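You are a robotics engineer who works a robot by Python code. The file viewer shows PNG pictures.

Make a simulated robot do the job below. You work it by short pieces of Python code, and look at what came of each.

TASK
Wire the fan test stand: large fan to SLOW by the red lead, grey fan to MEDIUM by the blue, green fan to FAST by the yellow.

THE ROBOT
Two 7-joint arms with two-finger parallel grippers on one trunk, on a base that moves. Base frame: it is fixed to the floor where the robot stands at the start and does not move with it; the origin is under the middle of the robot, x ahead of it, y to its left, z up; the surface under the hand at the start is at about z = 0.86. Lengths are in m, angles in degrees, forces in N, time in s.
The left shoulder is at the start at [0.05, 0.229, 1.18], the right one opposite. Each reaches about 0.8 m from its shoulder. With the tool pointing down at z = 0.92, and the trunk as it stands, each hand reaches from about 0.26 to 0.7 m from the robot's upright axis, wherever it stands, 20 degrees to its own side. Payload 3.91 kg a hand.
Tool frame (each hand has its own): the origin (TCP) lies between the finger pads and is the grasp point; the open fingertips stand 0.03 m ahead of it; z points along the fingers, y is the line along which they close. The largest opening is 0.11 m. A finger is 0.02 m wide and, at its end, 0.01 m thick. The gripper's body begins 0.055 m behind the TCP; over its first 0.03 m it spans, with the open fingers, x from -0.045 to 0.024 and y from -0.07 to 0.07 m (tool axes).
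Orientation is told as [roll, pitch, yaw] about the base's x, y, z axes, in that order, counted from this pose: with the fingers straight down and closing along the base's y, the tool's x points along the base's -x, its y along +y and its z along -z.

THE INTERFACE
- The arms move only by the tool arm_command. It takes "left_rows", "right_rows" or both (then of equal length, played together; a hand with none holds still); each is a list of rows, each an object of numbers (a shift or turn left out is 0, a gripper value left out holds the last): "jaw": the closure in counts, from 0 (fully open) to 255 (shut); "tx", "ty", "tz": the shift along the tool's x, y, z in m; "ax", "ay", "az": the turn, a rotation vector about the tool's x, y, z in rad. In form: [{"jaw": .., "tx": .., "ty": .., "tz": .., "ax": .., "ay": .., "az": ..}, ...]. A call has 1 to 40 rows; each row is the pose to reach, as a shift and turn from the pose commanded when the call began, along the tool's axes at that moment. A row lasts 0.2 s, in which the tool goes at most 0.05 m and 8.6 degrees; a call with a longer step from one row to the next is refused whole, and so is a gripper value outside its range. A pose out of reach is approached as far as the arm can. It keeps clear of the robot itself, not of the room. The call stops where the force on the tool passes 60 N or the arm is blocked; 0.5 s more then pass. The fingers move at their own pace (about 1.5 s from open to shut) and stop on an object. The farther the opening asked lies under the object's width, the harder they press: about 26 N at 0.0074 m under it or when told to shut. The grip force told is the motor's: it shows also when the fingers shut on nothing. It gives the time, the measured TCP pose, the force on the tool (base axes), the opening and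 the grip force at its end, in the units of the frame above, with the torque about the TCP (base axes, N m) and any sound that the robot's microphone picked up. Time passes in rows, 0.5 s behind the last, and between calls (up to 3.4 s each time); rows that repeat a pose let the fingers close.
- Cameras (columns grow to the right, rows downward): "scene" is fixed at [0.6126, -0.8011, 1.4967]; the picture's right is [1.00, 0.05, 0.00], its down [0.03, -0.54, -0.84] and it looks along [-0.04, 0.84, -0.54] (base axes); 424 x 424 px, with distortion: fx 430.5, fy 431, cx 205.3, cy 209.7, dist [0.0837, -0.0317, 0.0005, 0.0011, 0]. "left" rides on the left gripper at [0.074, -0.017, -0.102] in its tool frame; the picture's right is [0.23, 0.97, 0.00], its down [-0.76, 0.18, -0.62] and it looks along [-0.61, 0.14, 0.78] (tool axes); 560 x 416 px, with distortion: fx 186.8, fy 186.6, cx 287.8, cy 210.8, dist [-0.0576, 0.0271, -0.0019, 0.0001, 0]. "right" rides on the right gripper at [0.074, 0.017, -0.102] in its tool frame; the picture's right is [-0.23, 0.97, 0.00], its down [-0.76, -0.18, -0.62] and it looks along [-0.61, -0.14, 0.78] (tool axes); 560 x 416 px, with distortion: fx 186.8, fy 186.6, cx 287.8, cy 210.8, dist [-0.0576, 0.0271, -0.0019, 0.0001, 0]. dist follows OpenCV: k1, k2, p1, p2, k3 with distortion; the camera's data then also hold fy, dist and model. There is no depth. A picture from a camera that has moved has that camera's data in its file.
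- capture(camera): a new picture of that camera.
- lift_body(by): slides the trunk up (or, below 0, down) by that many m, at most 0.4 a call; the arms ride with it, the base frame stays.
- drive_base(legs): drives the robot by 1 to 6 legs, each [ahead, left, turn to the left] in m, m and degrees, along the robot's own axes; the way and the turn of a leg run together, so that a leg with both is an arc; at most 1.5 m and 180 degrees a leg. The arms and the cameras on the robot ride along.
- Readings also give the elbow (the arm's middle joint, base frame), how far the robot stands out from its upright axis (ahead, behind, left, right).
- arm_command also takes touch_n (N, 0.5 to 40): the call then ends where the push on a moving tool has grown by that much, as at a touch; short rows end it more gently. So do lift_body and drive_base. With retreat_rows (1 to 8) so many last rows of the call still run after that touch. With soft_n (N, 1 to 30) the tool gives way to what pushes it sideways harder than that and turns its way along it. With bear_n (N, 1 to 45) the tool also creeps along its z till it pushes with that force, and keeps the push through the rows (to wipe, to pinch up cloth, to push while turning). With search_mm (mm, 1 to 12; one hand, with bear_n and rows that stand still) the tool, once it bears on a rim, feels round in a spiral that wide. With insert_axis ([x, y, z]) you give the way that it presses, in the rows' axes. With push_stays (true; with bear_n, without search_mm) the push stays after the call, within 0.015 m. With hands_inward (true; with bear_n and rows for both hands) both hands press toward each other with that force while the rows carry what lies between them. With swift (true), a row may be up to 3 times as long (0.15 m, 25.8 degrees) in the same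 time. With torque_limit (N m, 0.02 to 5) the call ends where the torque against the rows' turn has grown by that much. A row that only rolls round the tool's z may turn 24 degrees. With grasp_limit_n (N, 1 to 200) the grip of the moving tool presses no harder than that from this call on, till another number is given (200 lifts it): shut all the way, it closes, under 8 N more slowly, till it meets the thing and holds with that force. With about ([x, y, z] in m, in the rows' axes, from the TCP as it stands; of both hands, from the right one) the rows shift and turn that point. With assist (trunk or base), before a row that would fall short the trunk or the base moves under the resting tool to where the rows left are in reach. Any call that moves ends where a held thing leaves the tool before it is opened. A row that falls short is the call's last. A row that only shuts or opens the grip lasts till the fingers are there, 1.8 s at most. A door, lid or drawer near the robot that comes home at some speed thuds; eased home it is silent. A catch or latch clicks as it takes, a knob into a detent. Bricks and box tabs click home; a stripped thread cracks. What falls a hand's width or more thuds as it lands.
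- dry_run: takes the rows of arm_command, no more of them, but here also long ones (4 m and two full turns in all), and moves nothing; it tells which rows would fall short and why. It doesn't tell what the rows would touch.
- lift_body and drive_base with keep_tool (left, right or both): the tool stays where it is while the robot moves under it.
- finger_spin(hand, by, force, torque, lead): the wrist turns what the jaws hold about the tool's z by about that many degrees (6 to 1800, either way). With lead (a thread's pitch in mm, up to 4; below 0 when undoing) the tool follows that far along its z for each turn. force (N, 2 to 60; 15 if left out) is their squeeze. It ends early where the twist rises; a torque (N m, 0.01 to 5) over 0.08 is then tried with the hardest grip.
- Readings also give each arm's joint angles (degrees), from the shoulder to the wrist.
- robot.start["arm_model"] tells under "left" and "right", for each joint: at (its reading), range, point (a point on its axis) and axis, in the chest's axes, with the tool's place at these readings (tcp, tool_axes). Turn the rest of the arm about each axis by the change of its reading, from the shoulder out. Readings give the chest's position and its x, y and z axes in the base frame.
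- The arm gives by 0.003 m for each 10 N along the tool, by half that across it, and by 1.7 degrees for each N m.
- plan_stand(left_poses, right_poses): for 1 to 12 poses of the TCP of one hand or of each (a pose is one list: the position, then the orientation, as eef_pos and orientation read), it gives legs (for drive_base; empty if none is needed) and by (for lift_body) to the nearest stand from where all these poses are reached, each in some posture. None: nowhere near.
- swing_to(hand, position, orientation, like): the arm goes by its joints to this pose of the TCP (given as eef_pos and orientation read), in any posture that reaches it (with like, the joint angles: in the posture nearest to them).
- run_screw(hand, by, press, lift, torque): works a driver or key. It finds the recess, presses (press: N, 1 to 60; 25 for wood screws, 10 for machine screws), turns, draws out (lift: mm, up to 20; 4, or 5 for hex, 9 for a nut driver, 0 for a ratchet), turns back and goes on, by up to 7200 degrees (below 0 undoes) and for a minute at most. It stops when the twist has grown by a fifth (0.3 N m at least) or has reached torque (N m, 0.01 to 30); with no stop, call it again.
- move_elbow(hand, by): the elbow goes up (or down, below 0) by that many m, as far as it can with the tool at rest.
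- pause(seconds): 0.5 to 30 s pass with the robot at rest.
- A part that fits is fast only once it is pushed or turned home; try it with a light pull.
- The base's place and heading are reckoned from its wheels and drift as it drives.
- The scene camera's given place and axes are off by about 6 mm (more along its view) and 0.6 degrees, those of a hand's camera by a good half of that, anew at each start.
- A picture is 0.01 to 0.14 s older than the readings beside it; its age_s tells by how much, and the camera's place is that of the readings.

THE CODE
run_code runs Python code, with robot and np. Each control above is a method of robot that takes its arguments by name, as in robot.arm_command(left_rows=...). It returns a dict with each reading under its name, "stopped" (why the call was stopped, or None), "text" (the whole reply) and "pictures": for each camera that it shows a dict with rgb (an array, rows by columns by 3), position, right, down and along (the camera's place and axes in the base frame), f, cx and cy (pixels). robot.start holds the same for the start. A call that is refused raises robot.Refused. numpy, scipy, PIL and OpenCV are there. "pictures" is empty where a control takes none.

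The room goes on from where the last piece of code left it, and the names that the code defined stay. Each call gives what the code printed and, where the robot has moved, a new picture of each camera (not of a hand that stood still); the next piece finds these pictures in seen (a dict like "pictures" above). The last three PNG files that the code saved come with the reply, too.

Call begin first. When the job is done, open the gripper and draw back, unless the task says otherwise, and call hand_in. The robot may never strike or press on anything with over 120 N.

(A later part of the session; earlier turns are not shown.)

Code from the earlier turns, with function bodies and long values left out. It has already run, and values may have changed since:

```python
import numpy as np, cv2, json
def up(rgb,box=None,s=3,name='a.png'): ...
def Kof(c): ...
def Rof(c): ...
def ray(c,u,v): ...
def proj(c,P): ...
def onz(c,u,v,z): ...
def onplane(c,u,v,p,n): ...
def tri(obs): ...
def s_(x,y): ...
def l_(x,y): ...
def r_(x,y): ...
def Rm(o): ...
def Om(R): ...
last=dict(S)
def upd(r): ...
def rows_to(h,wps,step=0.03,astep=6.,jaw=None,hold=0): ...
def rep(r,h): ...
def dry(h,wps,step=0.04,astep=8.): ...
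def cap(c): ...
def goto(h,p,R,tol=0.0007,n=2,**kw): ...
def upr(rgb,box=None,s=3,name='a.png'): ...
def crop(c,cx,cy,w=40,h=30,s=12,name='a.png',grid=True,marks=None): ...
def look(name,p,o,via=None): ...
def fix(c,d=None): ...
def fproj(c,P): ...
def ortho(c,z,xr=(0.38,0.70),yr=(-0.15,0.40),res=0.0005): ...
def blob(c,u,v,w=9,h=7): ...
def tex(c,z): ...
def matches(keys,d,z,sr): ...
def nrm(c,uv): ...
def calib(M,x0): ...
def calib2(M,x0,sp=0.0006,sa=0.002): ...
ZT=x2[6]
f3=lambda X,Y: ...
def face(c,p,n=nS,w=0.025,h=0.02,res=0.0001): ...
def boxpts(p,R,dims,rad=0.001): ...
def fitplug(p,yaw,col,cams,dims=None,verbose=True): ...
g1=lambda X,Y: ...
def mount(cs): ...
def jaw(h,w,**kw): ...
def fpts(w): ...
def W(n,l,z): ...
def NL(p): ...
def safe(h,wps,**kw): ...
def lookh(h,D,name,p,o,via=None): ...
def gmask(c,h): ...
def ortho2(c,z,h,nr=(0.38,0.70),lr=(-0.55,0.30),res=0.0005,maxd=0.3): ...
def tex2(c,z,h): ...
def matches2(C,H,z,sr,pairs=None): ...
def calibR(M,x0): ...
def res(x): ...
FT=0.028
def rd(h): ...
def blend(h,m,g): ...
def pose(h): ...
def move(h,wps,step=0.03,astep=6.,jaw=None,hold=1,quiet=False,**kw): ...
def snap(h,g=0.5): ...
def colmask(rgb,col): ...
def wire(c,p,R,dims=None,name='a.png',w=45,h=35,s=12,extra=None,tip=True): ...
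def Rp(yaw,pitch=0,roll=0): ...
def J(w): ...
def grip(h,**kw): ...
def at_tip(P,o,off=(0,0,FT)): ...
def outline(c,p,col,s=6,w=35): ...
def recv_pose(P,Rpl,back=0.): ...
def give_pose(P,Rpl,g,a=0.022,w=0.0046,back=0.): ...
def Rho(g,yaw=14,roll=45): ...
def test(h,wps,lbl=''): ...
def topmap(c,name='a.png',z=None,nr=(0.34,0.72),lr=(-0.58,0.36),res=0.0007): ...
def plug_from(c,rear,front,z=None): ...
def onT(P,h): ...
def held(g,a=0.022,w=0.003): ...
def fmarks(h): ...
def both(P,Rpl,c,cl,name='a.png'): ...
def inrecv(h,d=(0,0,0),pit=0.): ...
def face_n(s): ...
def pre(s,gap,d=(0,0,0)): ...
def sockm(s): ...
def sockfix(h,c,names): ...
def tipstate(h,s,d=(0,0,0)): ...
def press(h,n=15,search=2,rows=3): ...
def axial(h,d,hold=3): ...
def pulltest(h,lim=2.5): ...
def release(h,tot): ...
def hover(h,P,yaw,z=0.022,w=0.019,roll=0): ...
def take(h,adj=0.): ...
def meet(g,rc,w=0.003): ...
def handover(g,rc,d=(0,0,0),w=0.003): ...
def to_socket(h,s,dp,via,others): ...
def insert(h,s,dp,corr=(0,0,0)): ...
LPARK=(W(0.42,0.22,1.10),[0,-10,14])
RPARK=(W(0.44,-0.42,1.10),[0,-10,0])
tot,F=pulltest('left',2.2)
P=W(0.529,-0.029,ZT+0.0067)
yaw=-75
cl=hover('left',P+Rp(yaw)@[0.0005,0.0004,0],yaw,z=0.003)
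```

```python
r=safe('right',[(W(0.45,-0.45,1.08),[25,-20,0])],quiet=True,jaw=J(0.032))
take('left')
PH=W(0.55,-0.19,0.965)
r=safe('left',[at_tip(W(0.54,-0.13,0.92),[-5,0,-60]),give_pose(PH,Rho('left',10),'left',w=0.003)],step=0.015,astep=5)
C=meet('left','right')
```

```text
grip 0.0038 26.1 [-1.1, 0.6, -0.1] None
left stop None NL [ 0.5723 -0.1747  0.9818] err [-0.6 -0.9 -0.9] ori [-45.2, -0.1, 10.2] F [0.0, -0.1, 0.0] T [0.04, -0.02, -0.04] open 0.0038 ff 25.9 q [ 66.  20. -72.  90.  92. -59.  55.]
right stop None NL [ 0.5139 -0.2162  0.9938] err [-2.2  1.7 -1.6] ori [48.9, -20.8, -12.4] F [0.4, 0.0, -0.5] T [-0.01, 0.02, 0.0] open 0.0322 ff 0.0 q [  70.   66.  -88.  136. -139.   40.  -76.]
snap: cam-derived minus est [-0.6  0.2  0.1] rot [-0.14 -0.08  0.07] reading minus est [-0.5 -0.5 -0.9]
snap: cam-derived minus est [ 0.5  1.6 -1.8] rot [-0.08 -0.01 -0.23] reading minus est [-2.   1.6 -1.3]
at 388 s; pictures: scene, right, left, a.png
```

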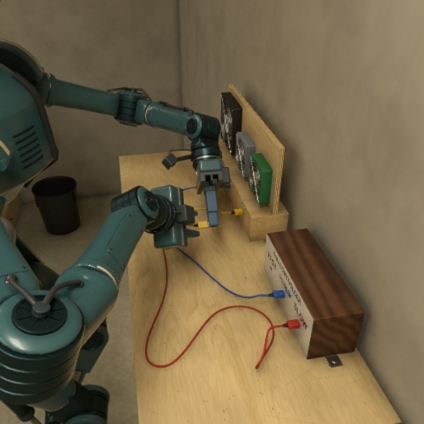

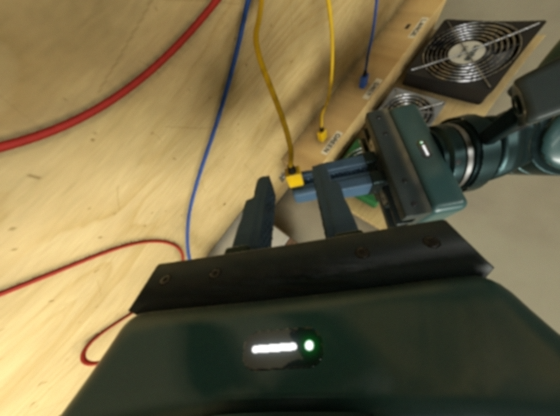

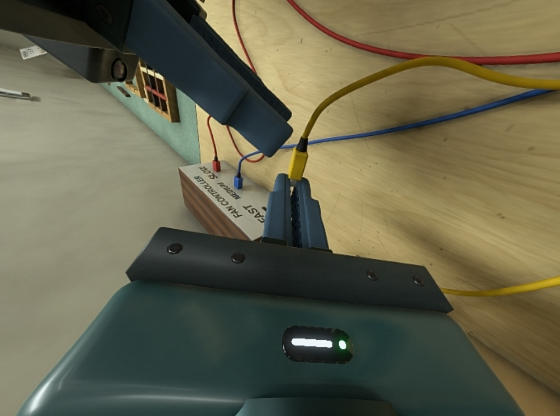

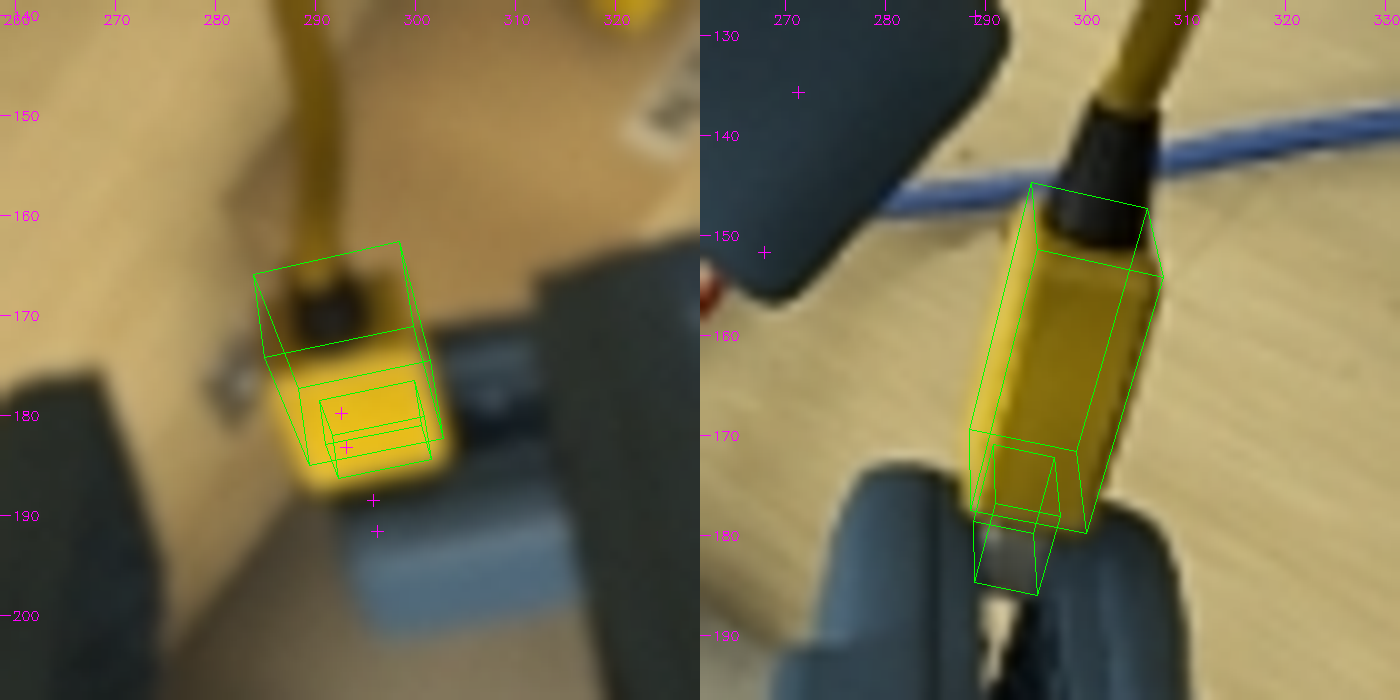

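```python
C=handover('left','right',d=(0,0.0004,0.0013))
```

```text
right stop None NL [ 0.5303 -0.2031  0.98  ] err [-0.5 -1.   1.1] ori [48.9, -20.7, -11.9] F [-0.5, 0.1, -0.4] T [0.0, 0.01, -0.01] open 0.0322 ff 0.0 q [  68.   61.  -88.  132. -141.   39.  -76.]
grip 0.013 25.4 [0.5, -0.3, -0.4] None
[0.5, 0.2, -0.2]
snap: cam-derived minus est [ 0.5 -0.6  0.9] rot [-0.07 -0.1  -0.05] reading minus est [ 0.6 -0.2 -0.7]
snap: cam-derived minus est [ 0.3 -0.2 -0.6] rot [-0.08  0.    0.13] reading minus est [-0.3 -0.7  0.7]
at 394 s; pictures: scene, right, left, a.png
```

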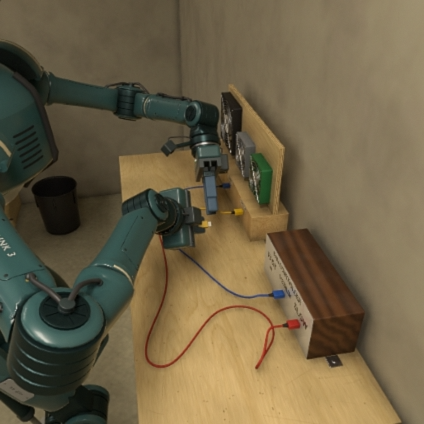

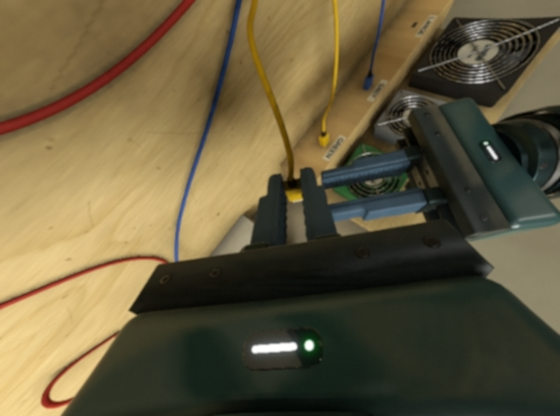

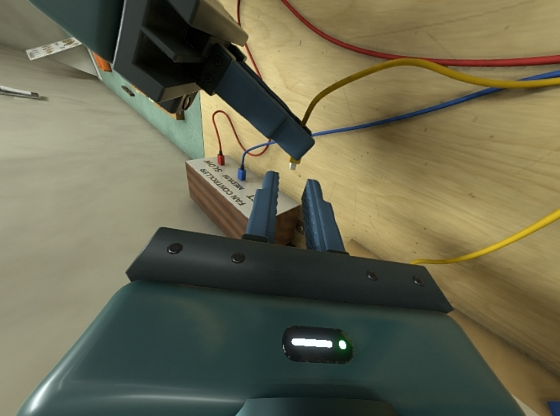

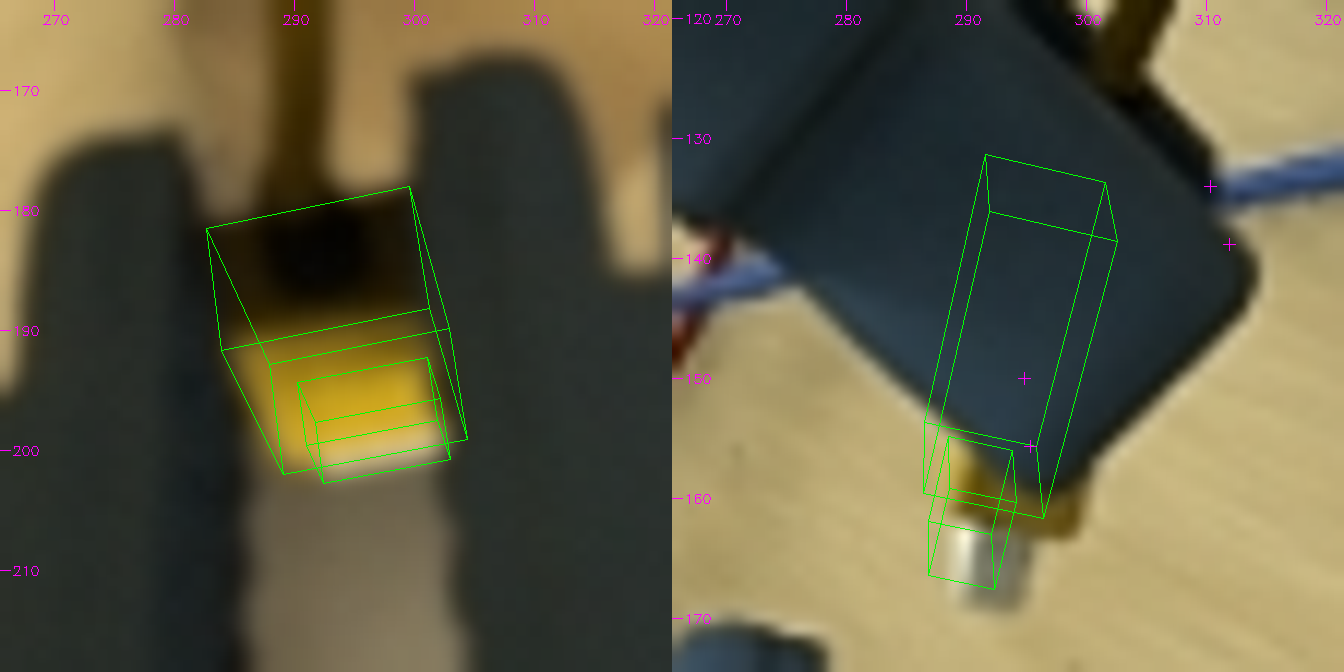

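```python
r=safe('left',[(pose('left')[0]+W(-0.02,0.05,0.04),pose('left')[1]),LPARK],quiet=True)
dp=np.array([0.0012,0,-0.0009])
c=to_socket('right','FAST',dp,[recv_pose(W(0.59,-0.265,0.94),Rp(10,0,10))],[])
```

```text
right stop None NL [ 0.6247 -0.2827  0.9216] err [-1.  -0.2 -0. ] ori [-0.1, -29.9, 13.4] F [-0.2, 0.0, 1.2] T [-0.01, 0.03, 0.01] open 0.013 ff 25.8 q [  82.   46. -100.  109. -131.   66. -105.]
snap: cam-derived minus est [-1.9 -0.7  0.7] rot [-0.06 -0.05 -0.17] reading minus est [-0.7 -0.   0.2]
at 402 s; pictures: scene, right, left, a.png
```

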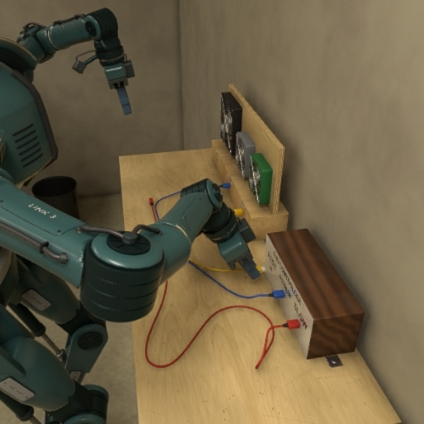

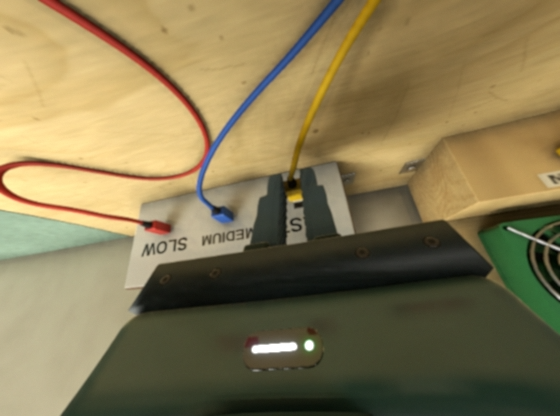

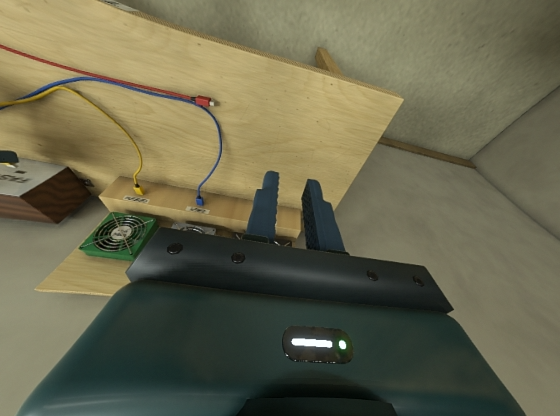

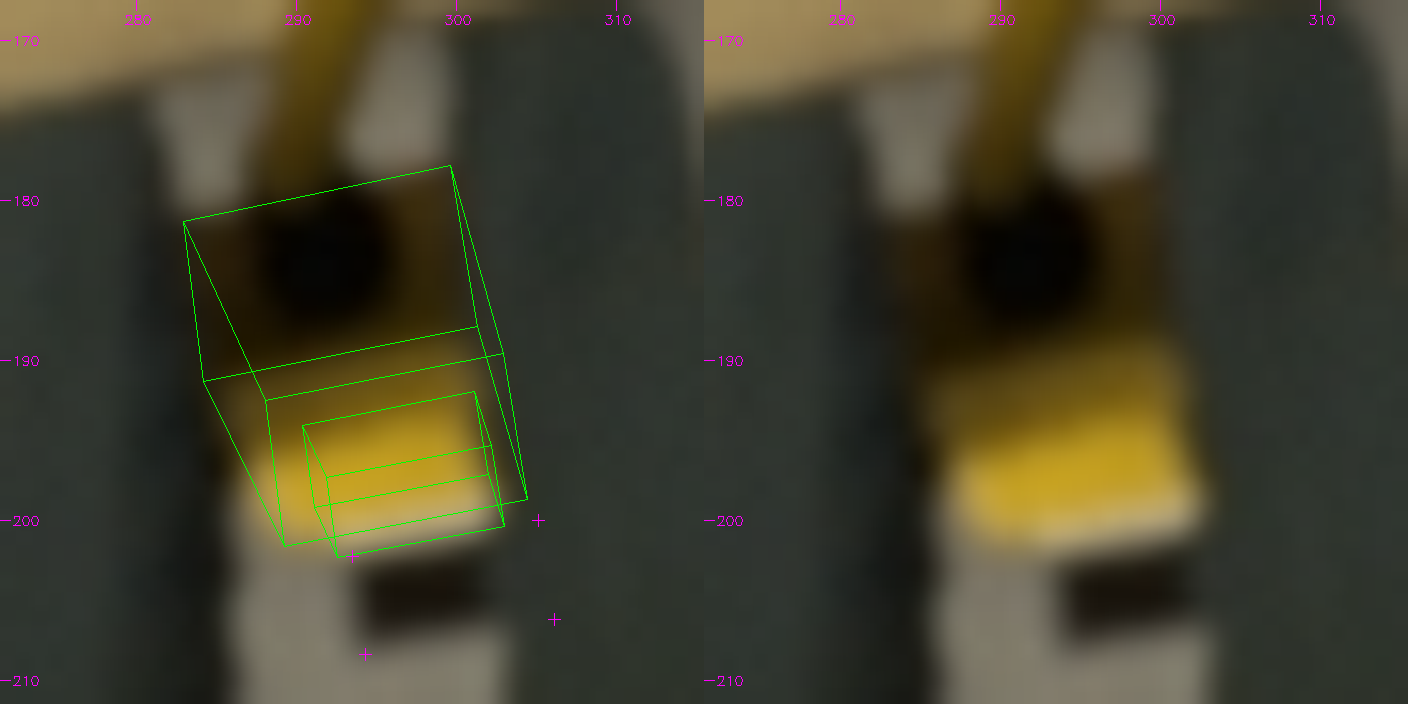

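```python
r,e=insert('right','FAST',dp,(0,-0.0002,-0.0002))
```

```text
right stop stopped in row 19 (right hand): the force on the tool changed by as much as was asked; the commanded pose now lies on the row's line, as far along as the tool got NL [ 0.6392 -0.2828  0.9228] err [-6.3 -1.3  1.4] ori [-0.1, -29.9, 13.8] F [0.2, -0.4, -0.6] T [0.02, 0.02, -0.01] open 0.013 ff 26.2 q [  82.   44. -100.  105. -129.   65. -108.]
   | stopped in row 19 (right hand): the force on the tool changed by as much as was asked; the commanded pose now lies on the row's line, as far along as the tool got
snap: cam-derived minus est [ 0.2  0.6 -1.3] rot [-0.04 -0.01  0.09] reading minus est [0. 0. 0.]
tip rel socket (depth,left,up) mm [1.7 0.4 0.4]
t 410.7 stop stopped in row 3 (right hand): it sank and bears again, or is held from two sides; the commanded pose is now the measured one pos [0.6938, -0.1191, 0.9229] ori [-0.2, -28.0, 13.9] F [-2.8, -0.7, 1.0] T [0.0, 0.02, 0.01] open 0.013 ff 25.9 q [82.3, 43.3, -99.3, 102.5, -125.7, 65.2, -110.4] elb [0.5134, -0.4153, 1.1624]
   | right joints allow a turn about the tool's z of: [320.0, -80.0]
   | the right tool went since the first touch: [0.0059, 0.0013, 0.0009]
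   | heard: snap
   | stopped in row 3 (right hand): it sank and bears again, or is held from two sides; the commanded pose is now the measured one
snap: cam-derived minus est [ 2.   1.2 -1. ] rot [0.15 0.03 0.02] reading minus est [0. 0. 0.]
tip rel socket (depth,left,up) mm [ 7.2 -0.1 -0.5]
at 411 s; pictures: scene, right, a.png
```

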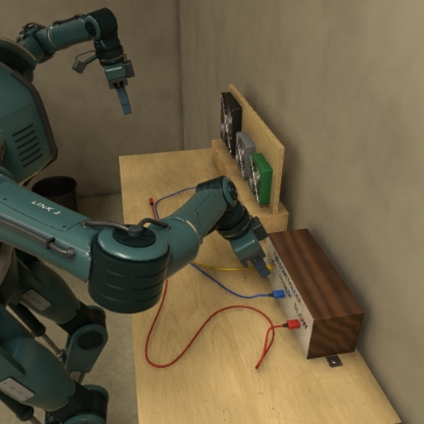

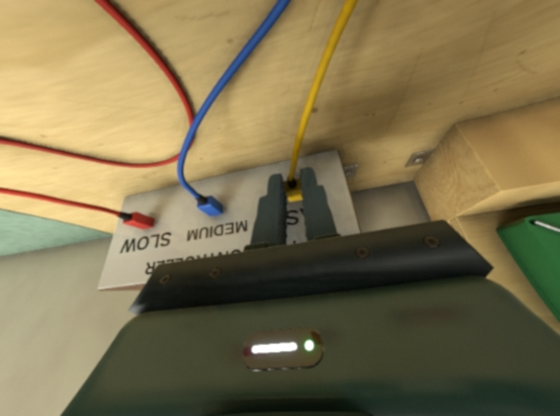

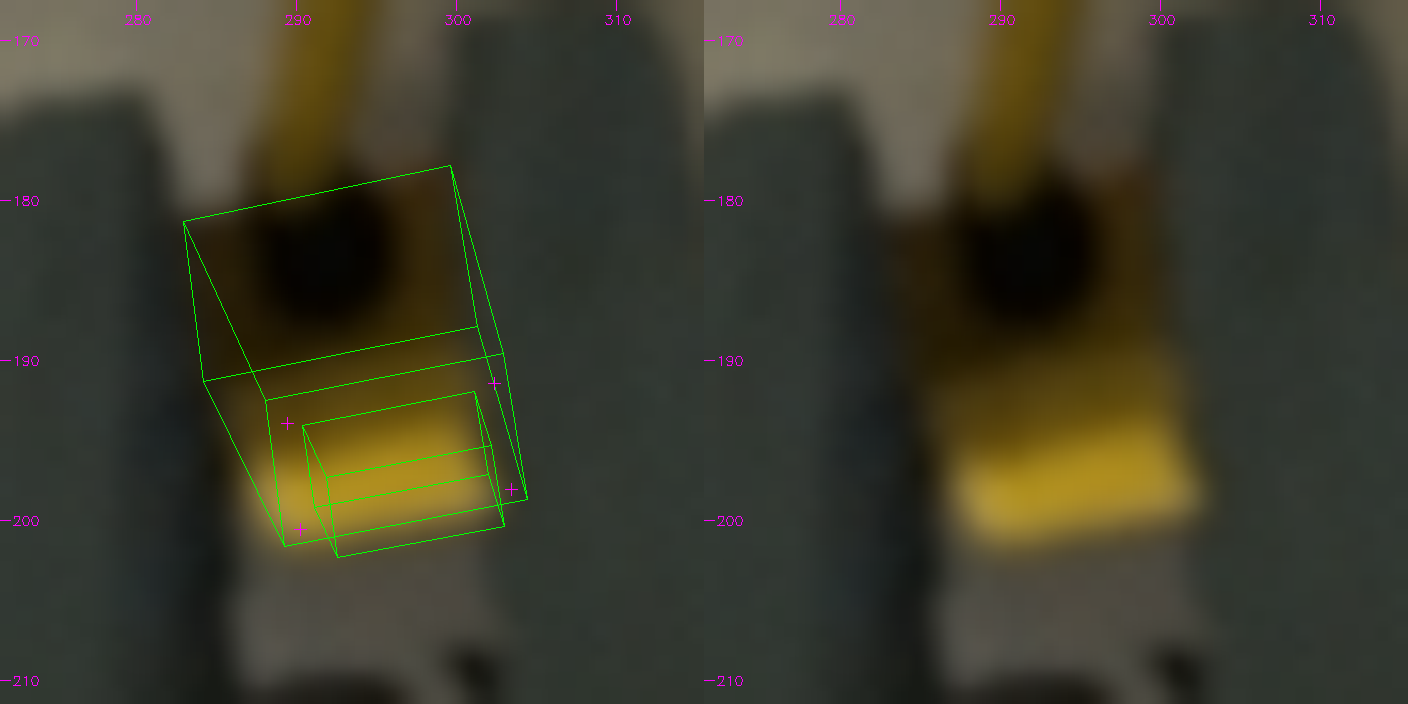

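```python
tot,F=pulltest('right',2.2)
assert F[0]>2.2
release('right',tot+0.0005)
r=safe('right',[(W(0.55,-0.28,1.03),[0,-15,14]),(W(0.47,-0.25,1.08),[0,0,30])],quiet=True,jaw=J(0.019))
c=snap('right'); topmap(c,'b.png',lr=(-0.62,0.25));
LP2=(W(0.42,0.36,1.10),[0,-10,14])
r=safe('left',[LP2],quiet=True,jaw=J(0.032))
P=W(0.461,0.078,ZT+0.0067); yaw=104
test('right',[(W(0.47,0.0,1.02),[0,0,60]),at_tip(onT(P+Rp(yaw)[:,0]*0.022,0.03),[0,0,yaw]),at_tip(onT(P+Rp(yaw)[:,0]*0.022,0.003),[0,0,yaw])])
```

```text
axial -0.0005 F(n,l,z) [-0.3 -0.   2.9] NL [ 0.6443 -0.2834  0.9228] None []
axial -0.0005 F(n,l,z) [ 0.2 -1.1  2.6] NL [ 0.6443 -0.2834  0.9228] None []
axial -0.0005 F(n,l,z) [ 0.  -1.1  2. ] NL [ 0.6443 -0.2834  0.9227] None []
axial -0.0005 F(n,l,z) [2.7 0.2 2.6] NL [ 0.6443 -0.2834  0.9227] None []
axial 0.0035 F(n,l,z) [-6.1 -1.7  4. ] NL [ 0.6444 -0.2833  0.9229] None []
axial -0.001 F(n,l,z) [-2.7 -0.5  3.7] NL [ 0.6444 -0.2834  0.9229] None []
right stop None NL [ 0.6442 -0.2836  0.9228] err [-1.6 -0.9  0.4] ori [-0.2, -28.0, 13.8] F [-0.5, -0.4, 0.9] T [-0.01, 0.0, 0.01] open 0.0239 ff 0.1 q [  82.   43.  -99.  103. -126.   65. -110.]
right stop None NL [ 0.6192 -0.2825  0.9754] err [ 1.5  0.9 -0. ] ori [-0.2, -28.0, 13.8] F [0.1, -0.9, -1.0] T [-0.01, 0.02, 0.0] open 0.0239 ff 0.1 q [  87.   47.  -97.  111. -122.   72. -109.]
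snap: cam-derived minus est [2.2 0.5 0. ] rot [-0.09  0.08  0.04] reading minus est [1.2 1.3 0.6]
 right right hand would fall short: row 9, 10 (row 9: joint 7 at its end (1 is at the shoulder); short by 0.021 m and 7.0 degrees; another posture of the arm reaches the last pose; with assist the robot looks for a place from which the rows are in reach)
at 424 s; pictures: scene, right, left, b.png
```

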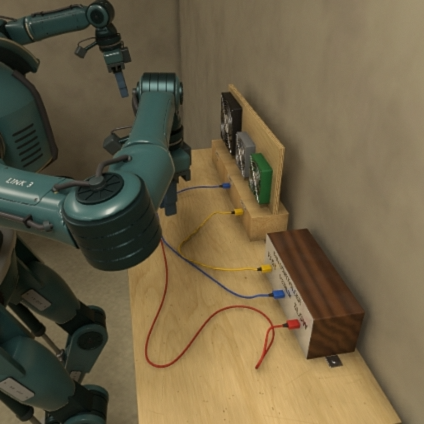

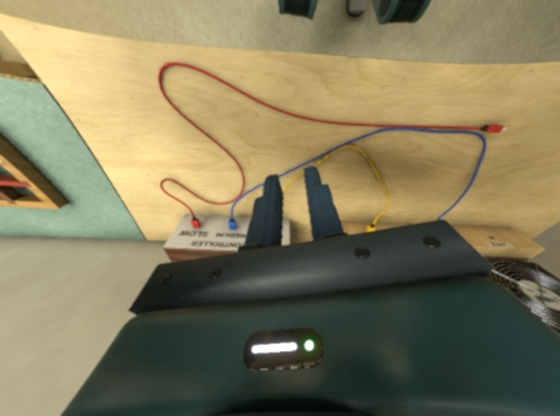

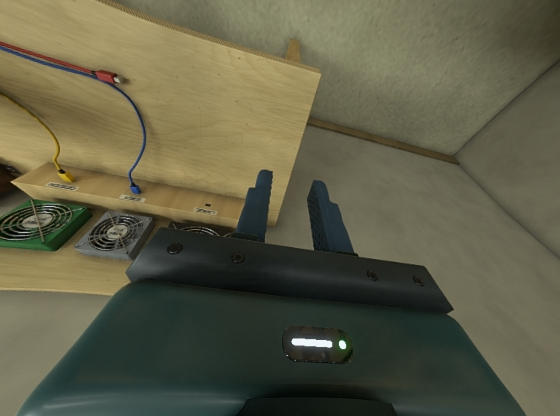

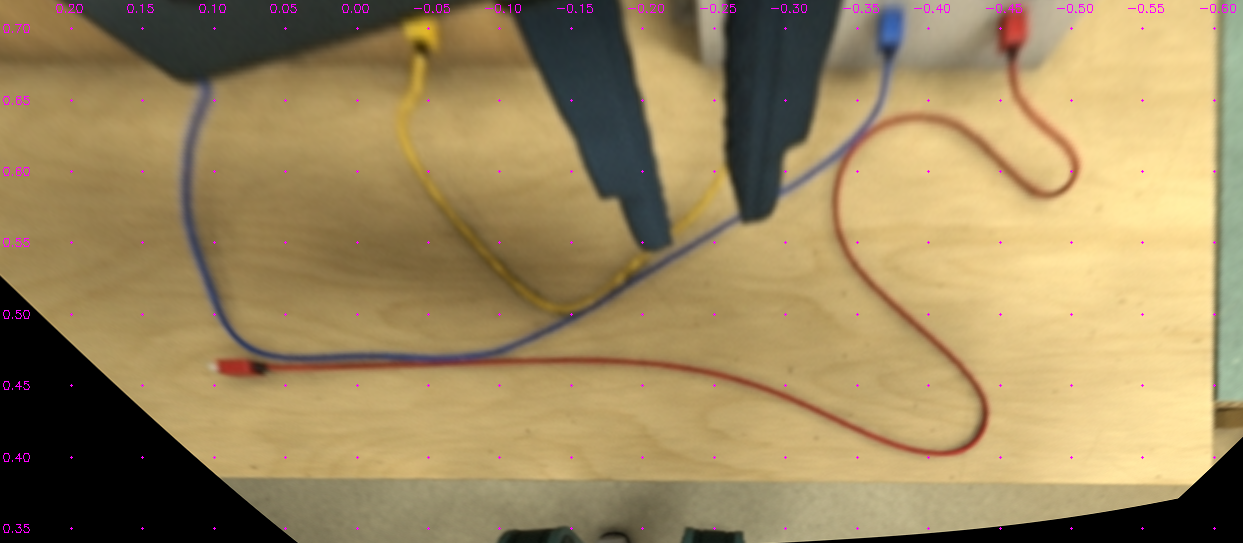

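```python
T=P+Rp(104)[:,0]*0.022
for yw in (85,90,95,100):
    test('right',[(W(0.47,0.0,1.02),[0,0,60]),at_tip(onT(T,0.03),[0,0,yw]),at_tip(onT(T,0.003),[0,0,yw])],yw)
print(last['right_joint angles'],last['chest position'])
```

```text
85 right every row is in reach
90 right every row is in reach
95 right every row is in reach
100 right right hand would fall short: row 9, 10 (row 9: joint 7 at its end (1 is at the shoulder); short by 0.009 m and 3.0 degrees; another posture of the arm reaches the last pose; with assist the robot looks for a place from which the rows are in reach)
[99.4, 45.6, -85.5, 122.2, -78.3, 95.9, -118.8] [0.1307, -0.0683, 1.1954]
at 424 s; pictures: scene
```

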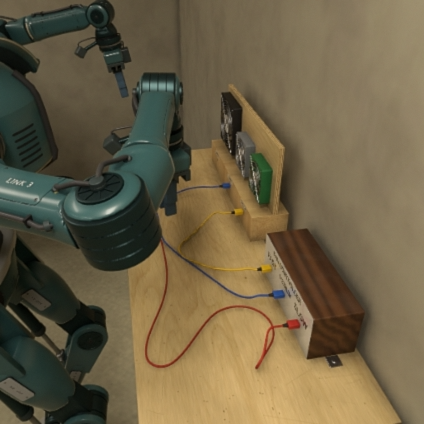

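```python
Ttip=P+Rp(104)[:,0]*0.012
r=safe('right',[(W(0.47,0.0,1.02),[0,0,60]),at_tip(onT(Ttip+Rp(94)[:,0]*0.010,0.024),[0,0,94])],jaw=J(0.017))
c=snap('right'); wire(c,P,Rp(104),w=35,h=30);
```

```text
right stop None NL [0.4623 0.0997 0.914 ] err [-0.4 -0.2  0.2] ori [0.0, 0.1, 94.0] F [0.3, 0.0, -0.2] T [0.0, 0.0, 0.01] open 0.0169 ff 0.0 q [  81.  -22. -101.   66.  -94.   80. -171.]
snap: cam-derived minus est [-0.1  0.1 -0.9] rot [-0.13  0.03 -0.07] reading minus est [-0.3 -0.1  0.4]
at 428 s; pictures: scene, right, a.png
```

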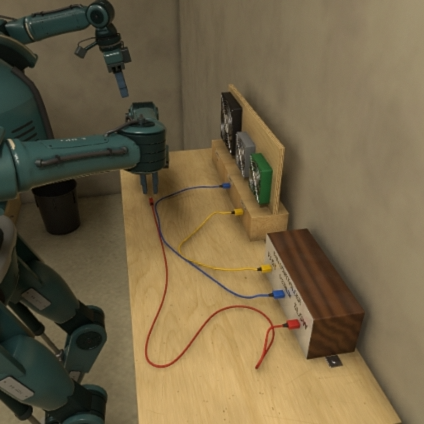

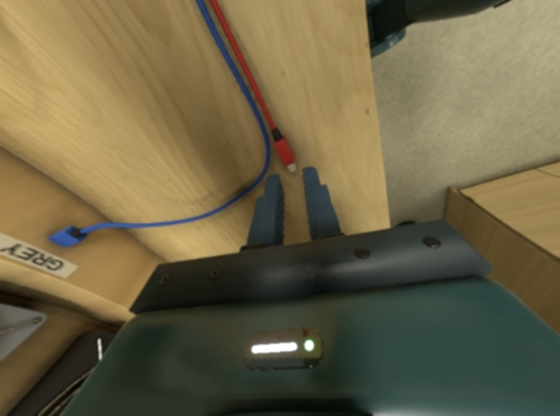

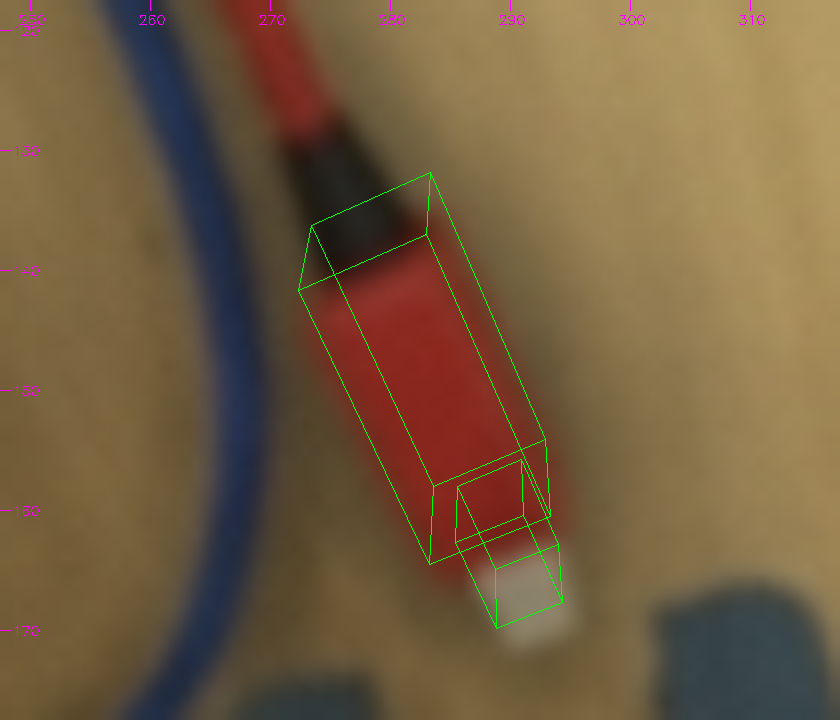

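```python
P=P+Rp(104)[:,0]*0.0016; Ttip=P+Rp(104)[:,0]*0.012
r=safe('right',[at_tip(onT(Ttip+Rp(94)[:,0]*0.010,0.003),[0,0,94])],step=0.006)
c=snap('right'); p,R=pose('right'); mk=np.array([p+R@[0.0096,y,FT-dz] for y in(-0.0085,0,0.0085) for dz in(0,0.010)])
crop(c,290,165,35,30,12,'a.png',marks=fproj(c,mk));
```

```text
right stop None NL [0.4628 0.1004 0.8936] err [ 0.4 -1.   0.8] ori [0.0, 0.1, 93.9] F [-0.7, 0.6, 0.6] T [-0.02, 0.0, 0.01] open 0.0169 ff 0.1 q [  79.  -23. -102.   64.  -95.   78. -172.]
snap: cam-derived minus est [ 1.4  2.  -1. ] rot [-0.1   0.02 -0.06] reading minus est [-0.  -0.8  0.9]
at 430 s; pictures: scene, right, a.png
```

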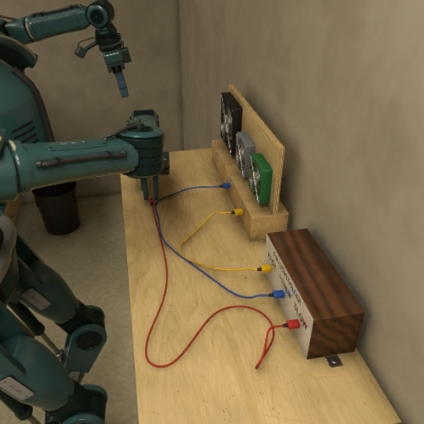

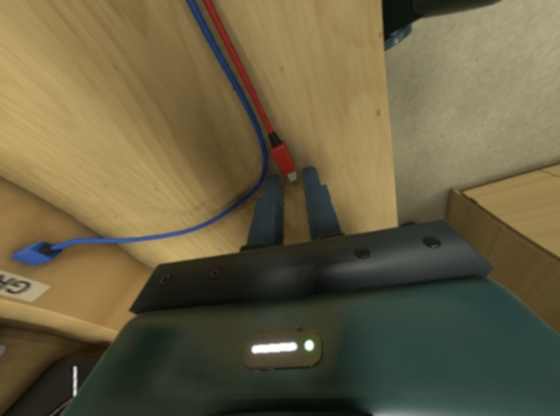

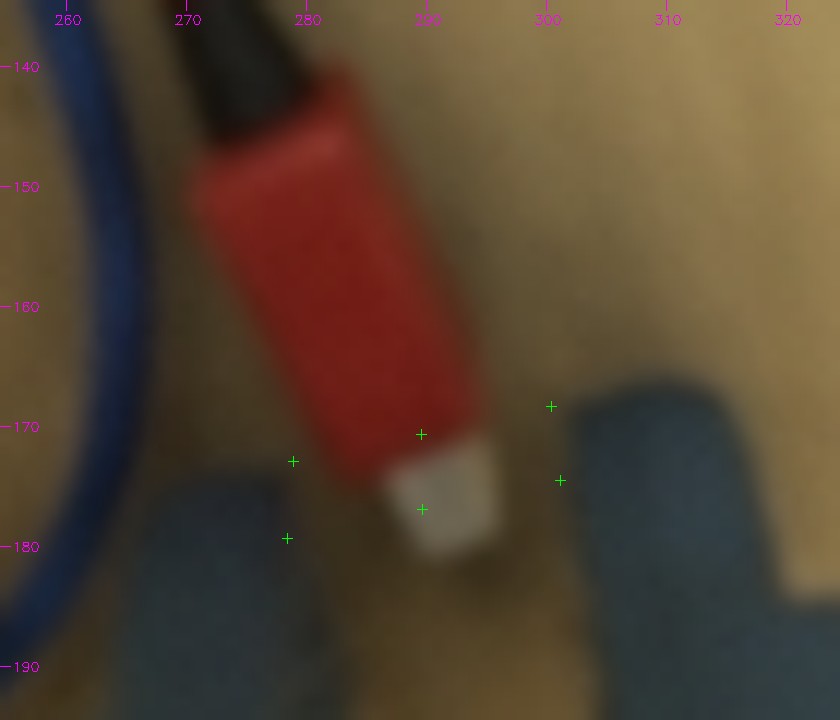

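```python
p,R=pose('right'); move('right',[(p+R[:,0]*0.0012,R)],quiet=True)
r=grip('right'); assert 0.003<r['right_opening']<0.0055
p,R=pose('right'); r=safe('right',[(p+[0,0,0.02],R),at_tip(W(0.47,0.085,0.92),[5,0,80])],step=0.01)
c=snap('right'); crop(c,290,165,35,30,10,'b.png')
PH=W(0.53,0.04,0.975)
r=safe('right',[give_pose(PH,Rho('right',20),'right',w=0.003)],step=0.015,astep=5)
r=safe('left',[(W(0.44,0.21,1.08),[-25,-20,25])],quiet=True,jaw=J(0.032))
C=meet('right','left',w=0.003)
```

```text
grip 0.004 26.3 [-0.6, -0.7, 0.9] None
right stop None NL [0.4717 0.0833 0.948 ] err [-0.4 -0.9  0.1] ori [5.3, 0.1, 80.0] F [0.5, -0.9, 0.1] T [-0.03, 0.0, -0.02] open 0.0039 ff 25.8 q [  84.  -17.  -95.   69.  -89.   83. -160.]
snap: cam-derived minus est [ 1.7  0.7 -0.7] rot [ 0.04  0.27 -0.  ] reading minus est [-0.2 -0.6  0.1]
right stop None NL [0.5526 0.0258 0.9944] err [-1.4  0.8  1.7] ori [45.2, 0.1, 19.9] F [-0.9, 0.3, -1.1] T [0.02, 0.01, 0.01] open 0.0039 ff 26.2 q [  72.   14.  -79.   88.  -86.   55. -121.]
left hand would fall short: row 3, 4 (row 3: joint 4 at its end (1 is at the shoulder); short by 0.015 m and 3.0 degrees; another posture of the arm reaches the last pose; with assist the robot looks for a place from which the rows are in reach)
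Traceback (most recent call last):
  File "code77", line 9, in <module>
    C=meet('right','left',w=0.003)
  File "code48", line 9, in meet
    r=safe(rc,[recv_pose(P,Rpl,0.09),recv_pose(P,Rpl,0.03)],step=0.02,astep=5,jaw=J(0.032))
  File "code18", line 7, in safe
    if 'every row is in reach' not in t: print(t); raise RuntimeError('reach')
                                                   ^^^^^^^^^^^^^^^^^^^^^^^^^^^
RuntimeError: reach
at 440 s; pictures: scene, right, left, b.png
```

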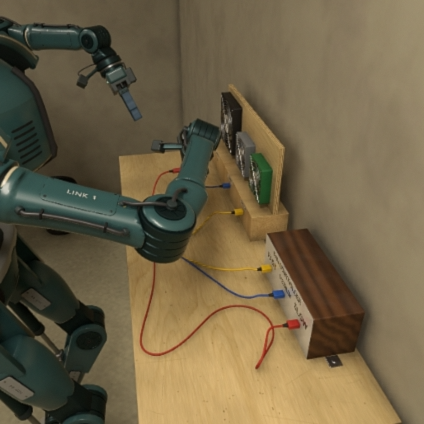

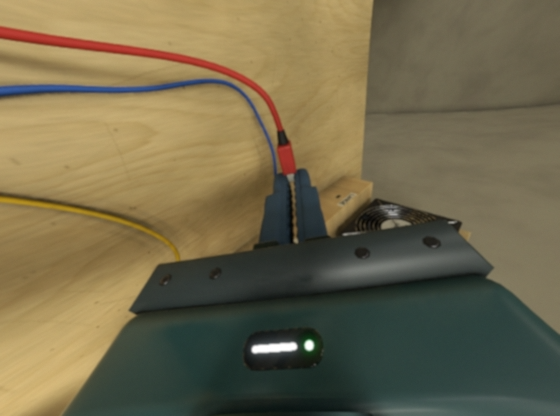

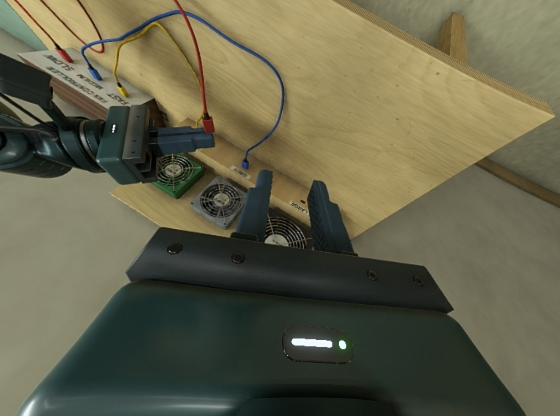

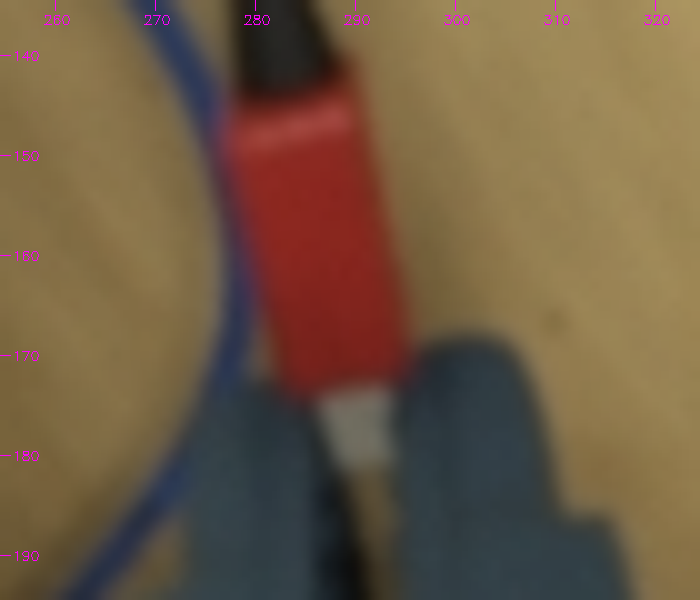

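```python
PH=W(0.582,0.01,0.985)
r=safe('right',[give_pose(PH,Rho('right',14),'right',w=0.003)],step=0.015,astep=5)
C=meet('right','left',w=0.003)
```

```text
right stop None NL [ 0.6019 -0.0082  1.0048] err [-1.9 -1.   2.1] ori [45.1, -0.2, 14.1] F [0.2, 0.2, 0.1] T [-0.03, 0.0, 0.01] open 0.0039 ff 26.1 q [  73.   17.  -77.   83.  -85.   56. -123.]
left stop None NL [0.5499 0.0411 1.0166] err [0.3 0.8 0.6] ori [-48.9, -20.8, 35.9] F [-1.2, -0.2, 0.3] T [-0.01, -0.07, -0.01] open 0.0316 ff 0.0 q [ 68.  67. -81. 128.  63. -36.  80.]
snap: cam-derived minus est [-0.  -1.2  1.4] rot [ 0.09  0.05 -0.2 ] reading minus est [0.8 0.7 0.8]
snap: cam-derived minus est [ 0.6 -1.5  1. ] rot [ 0.21 -0.14 -0.05] reading minus est [-1.6 -1.   1.5]
at 445 s; pictures: scene, right, left, a.png
```

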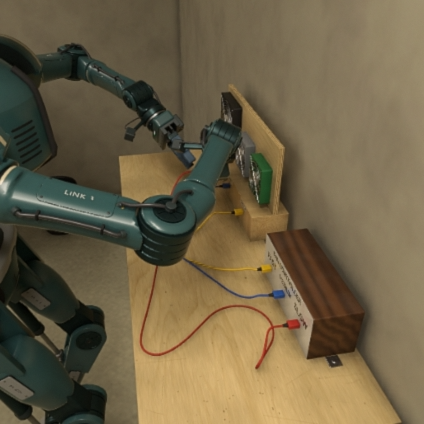

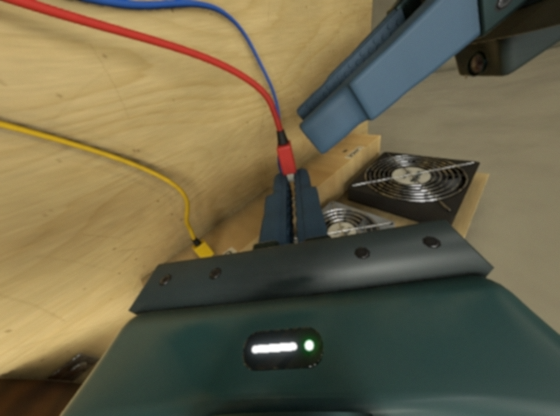

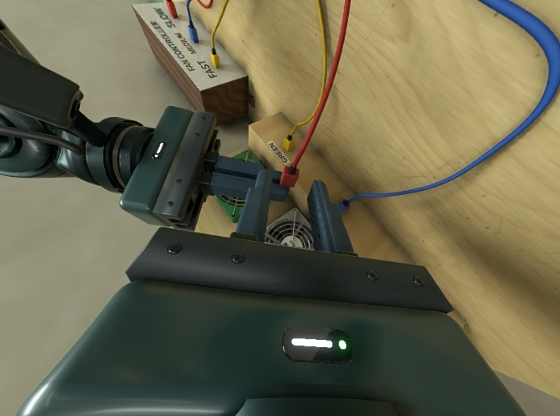

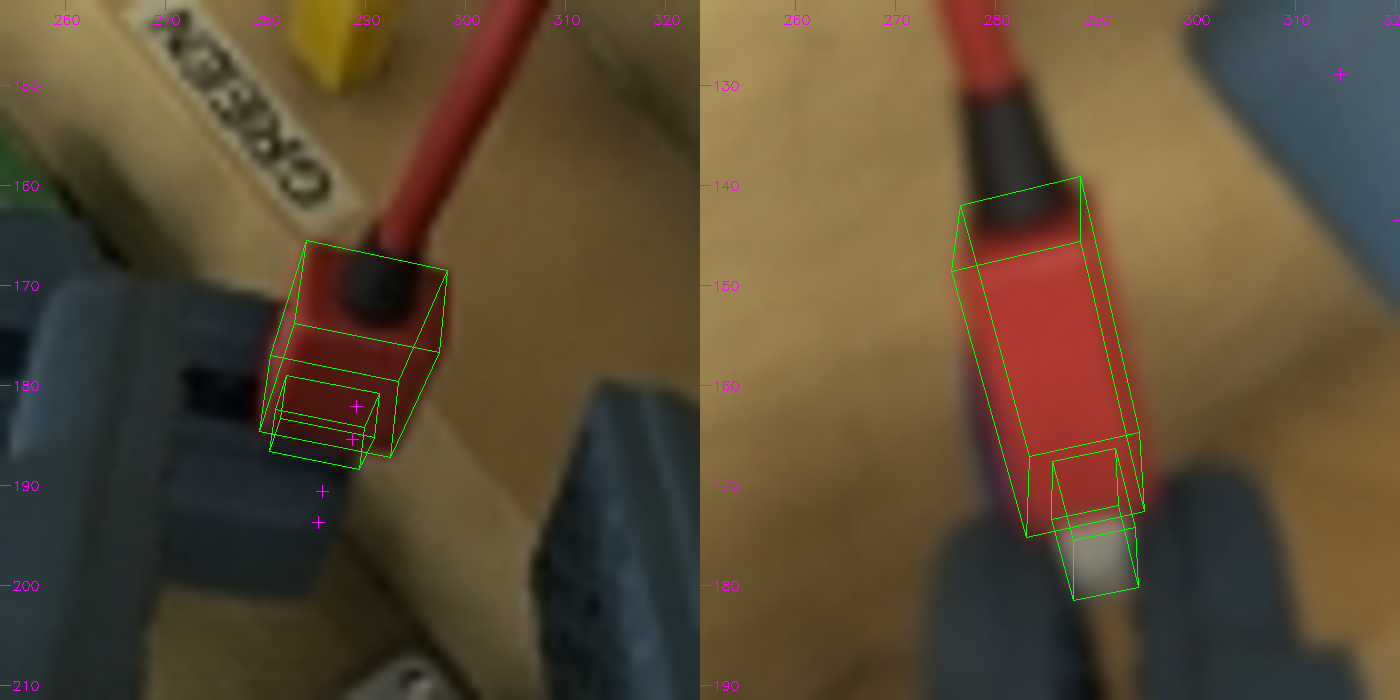

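```python
C=handover('right','left',d=(-0.001,0,0),w=0.003)
```

```text
left stop None NL [0.5653 0.0246 0.9979] err [ 1.6  3.1 -0.8] ori [-48.9, -20.8, 36.4] F [-0.3, -0.1, 0.0] T [0.0, 0.01, 0.0] open 0.0316 ff 0.0 q [ 66.  62. -81. 124.  58. -36.  84.]
grip 0.0132 26.0 [-0.8, 0.1, 1.4] None
[-0.8, 0.1, -1.2]
snap: cam-derived minus est [0.9 0.5 1.5] rot [-0.04  0.04  0.25] reading minus est [ 1.3  2.5 -0.6]
snap: cam-derived minus est [-0.1  0.7 -1.3] rot [ 0.03 -0.08  0.02] reading minus est [-0.3 -0.8 -0.1]
at 451 s; pictures: scene, right, left, a.png
```

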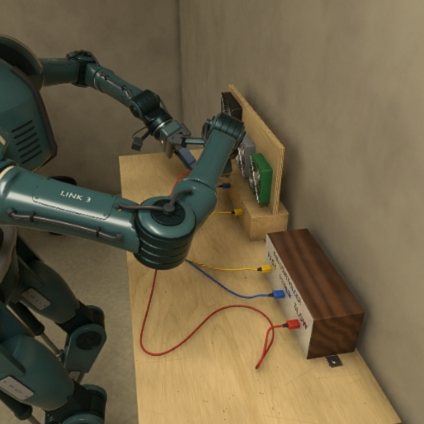

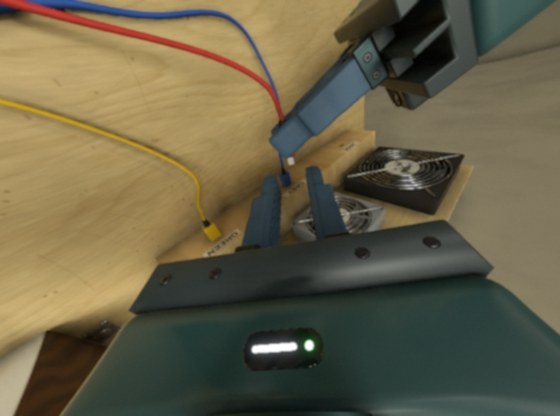

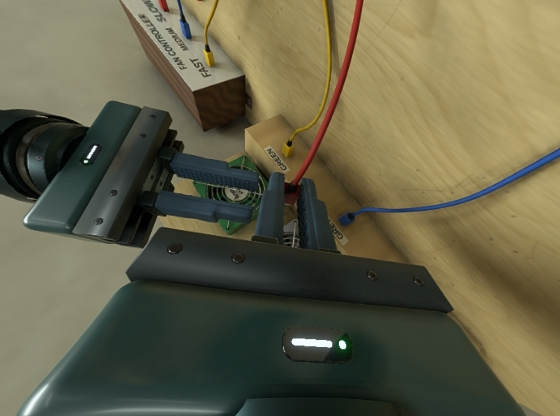

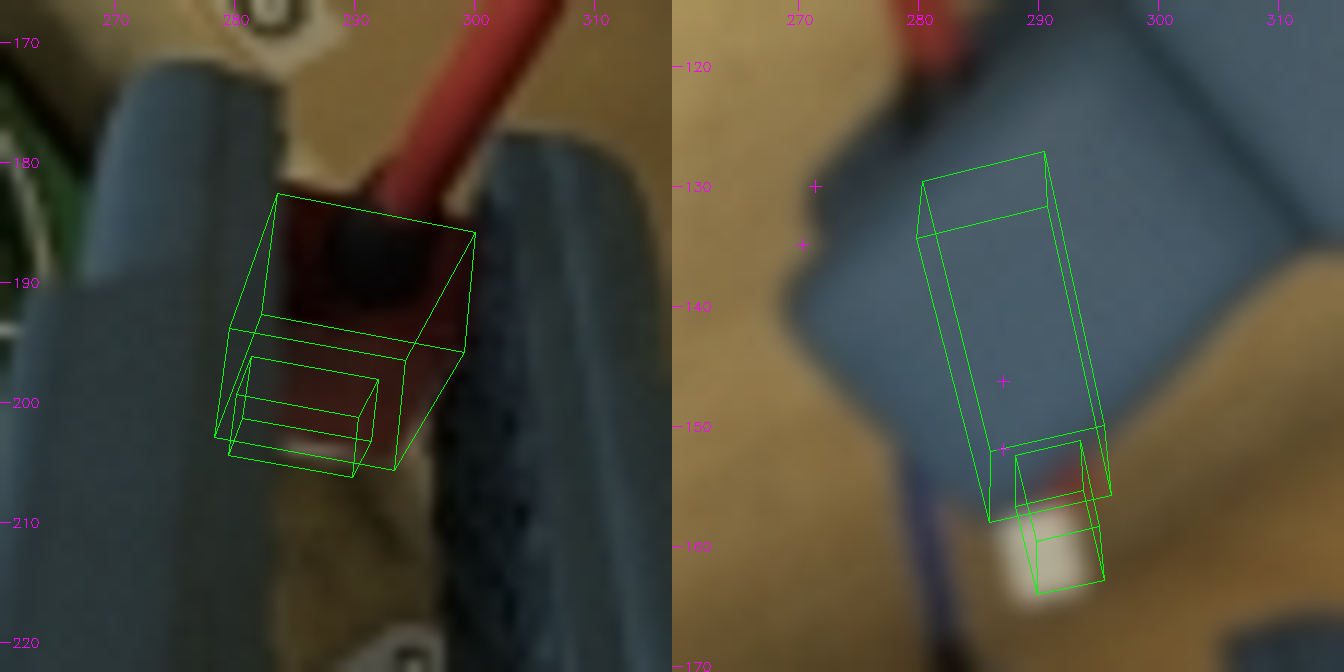

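```python
r=safe('right',[(pose('right')[0]+W(-0.02,-0.05,0.04),pose('right')[1]),RPARK],quiet=True)
dp=np.array([-0.0008,0,-0.0005])
cl=to_socket('left','LARGE',dp,[recv_pose(W(0.57,0.12,0.97),Rp(25,0,-20)),recv_pose(W(0.55,0.24,0.925),Rp(30))],[])
```

```text
left stop None NL [0.6312 0.2183 0.9209] err [ 1.5  1.9 -0.9] ori [0.0, -30.0, 14.1] F [0.4, -0.8, 0.0] T [0.0, 0.0, 0.01] open 0.0132 ff 25.4 q [ 71.  64. -88. 105.  54. -57.  52.]
snap: cam-derived minus est [ 0.6  0.1 -0.1] rot [-0.06  0.01  0.01] reading minus est [ 0.8  1.4 -0.6]
at 460 s; pictures: scene, right, left, a.png
```

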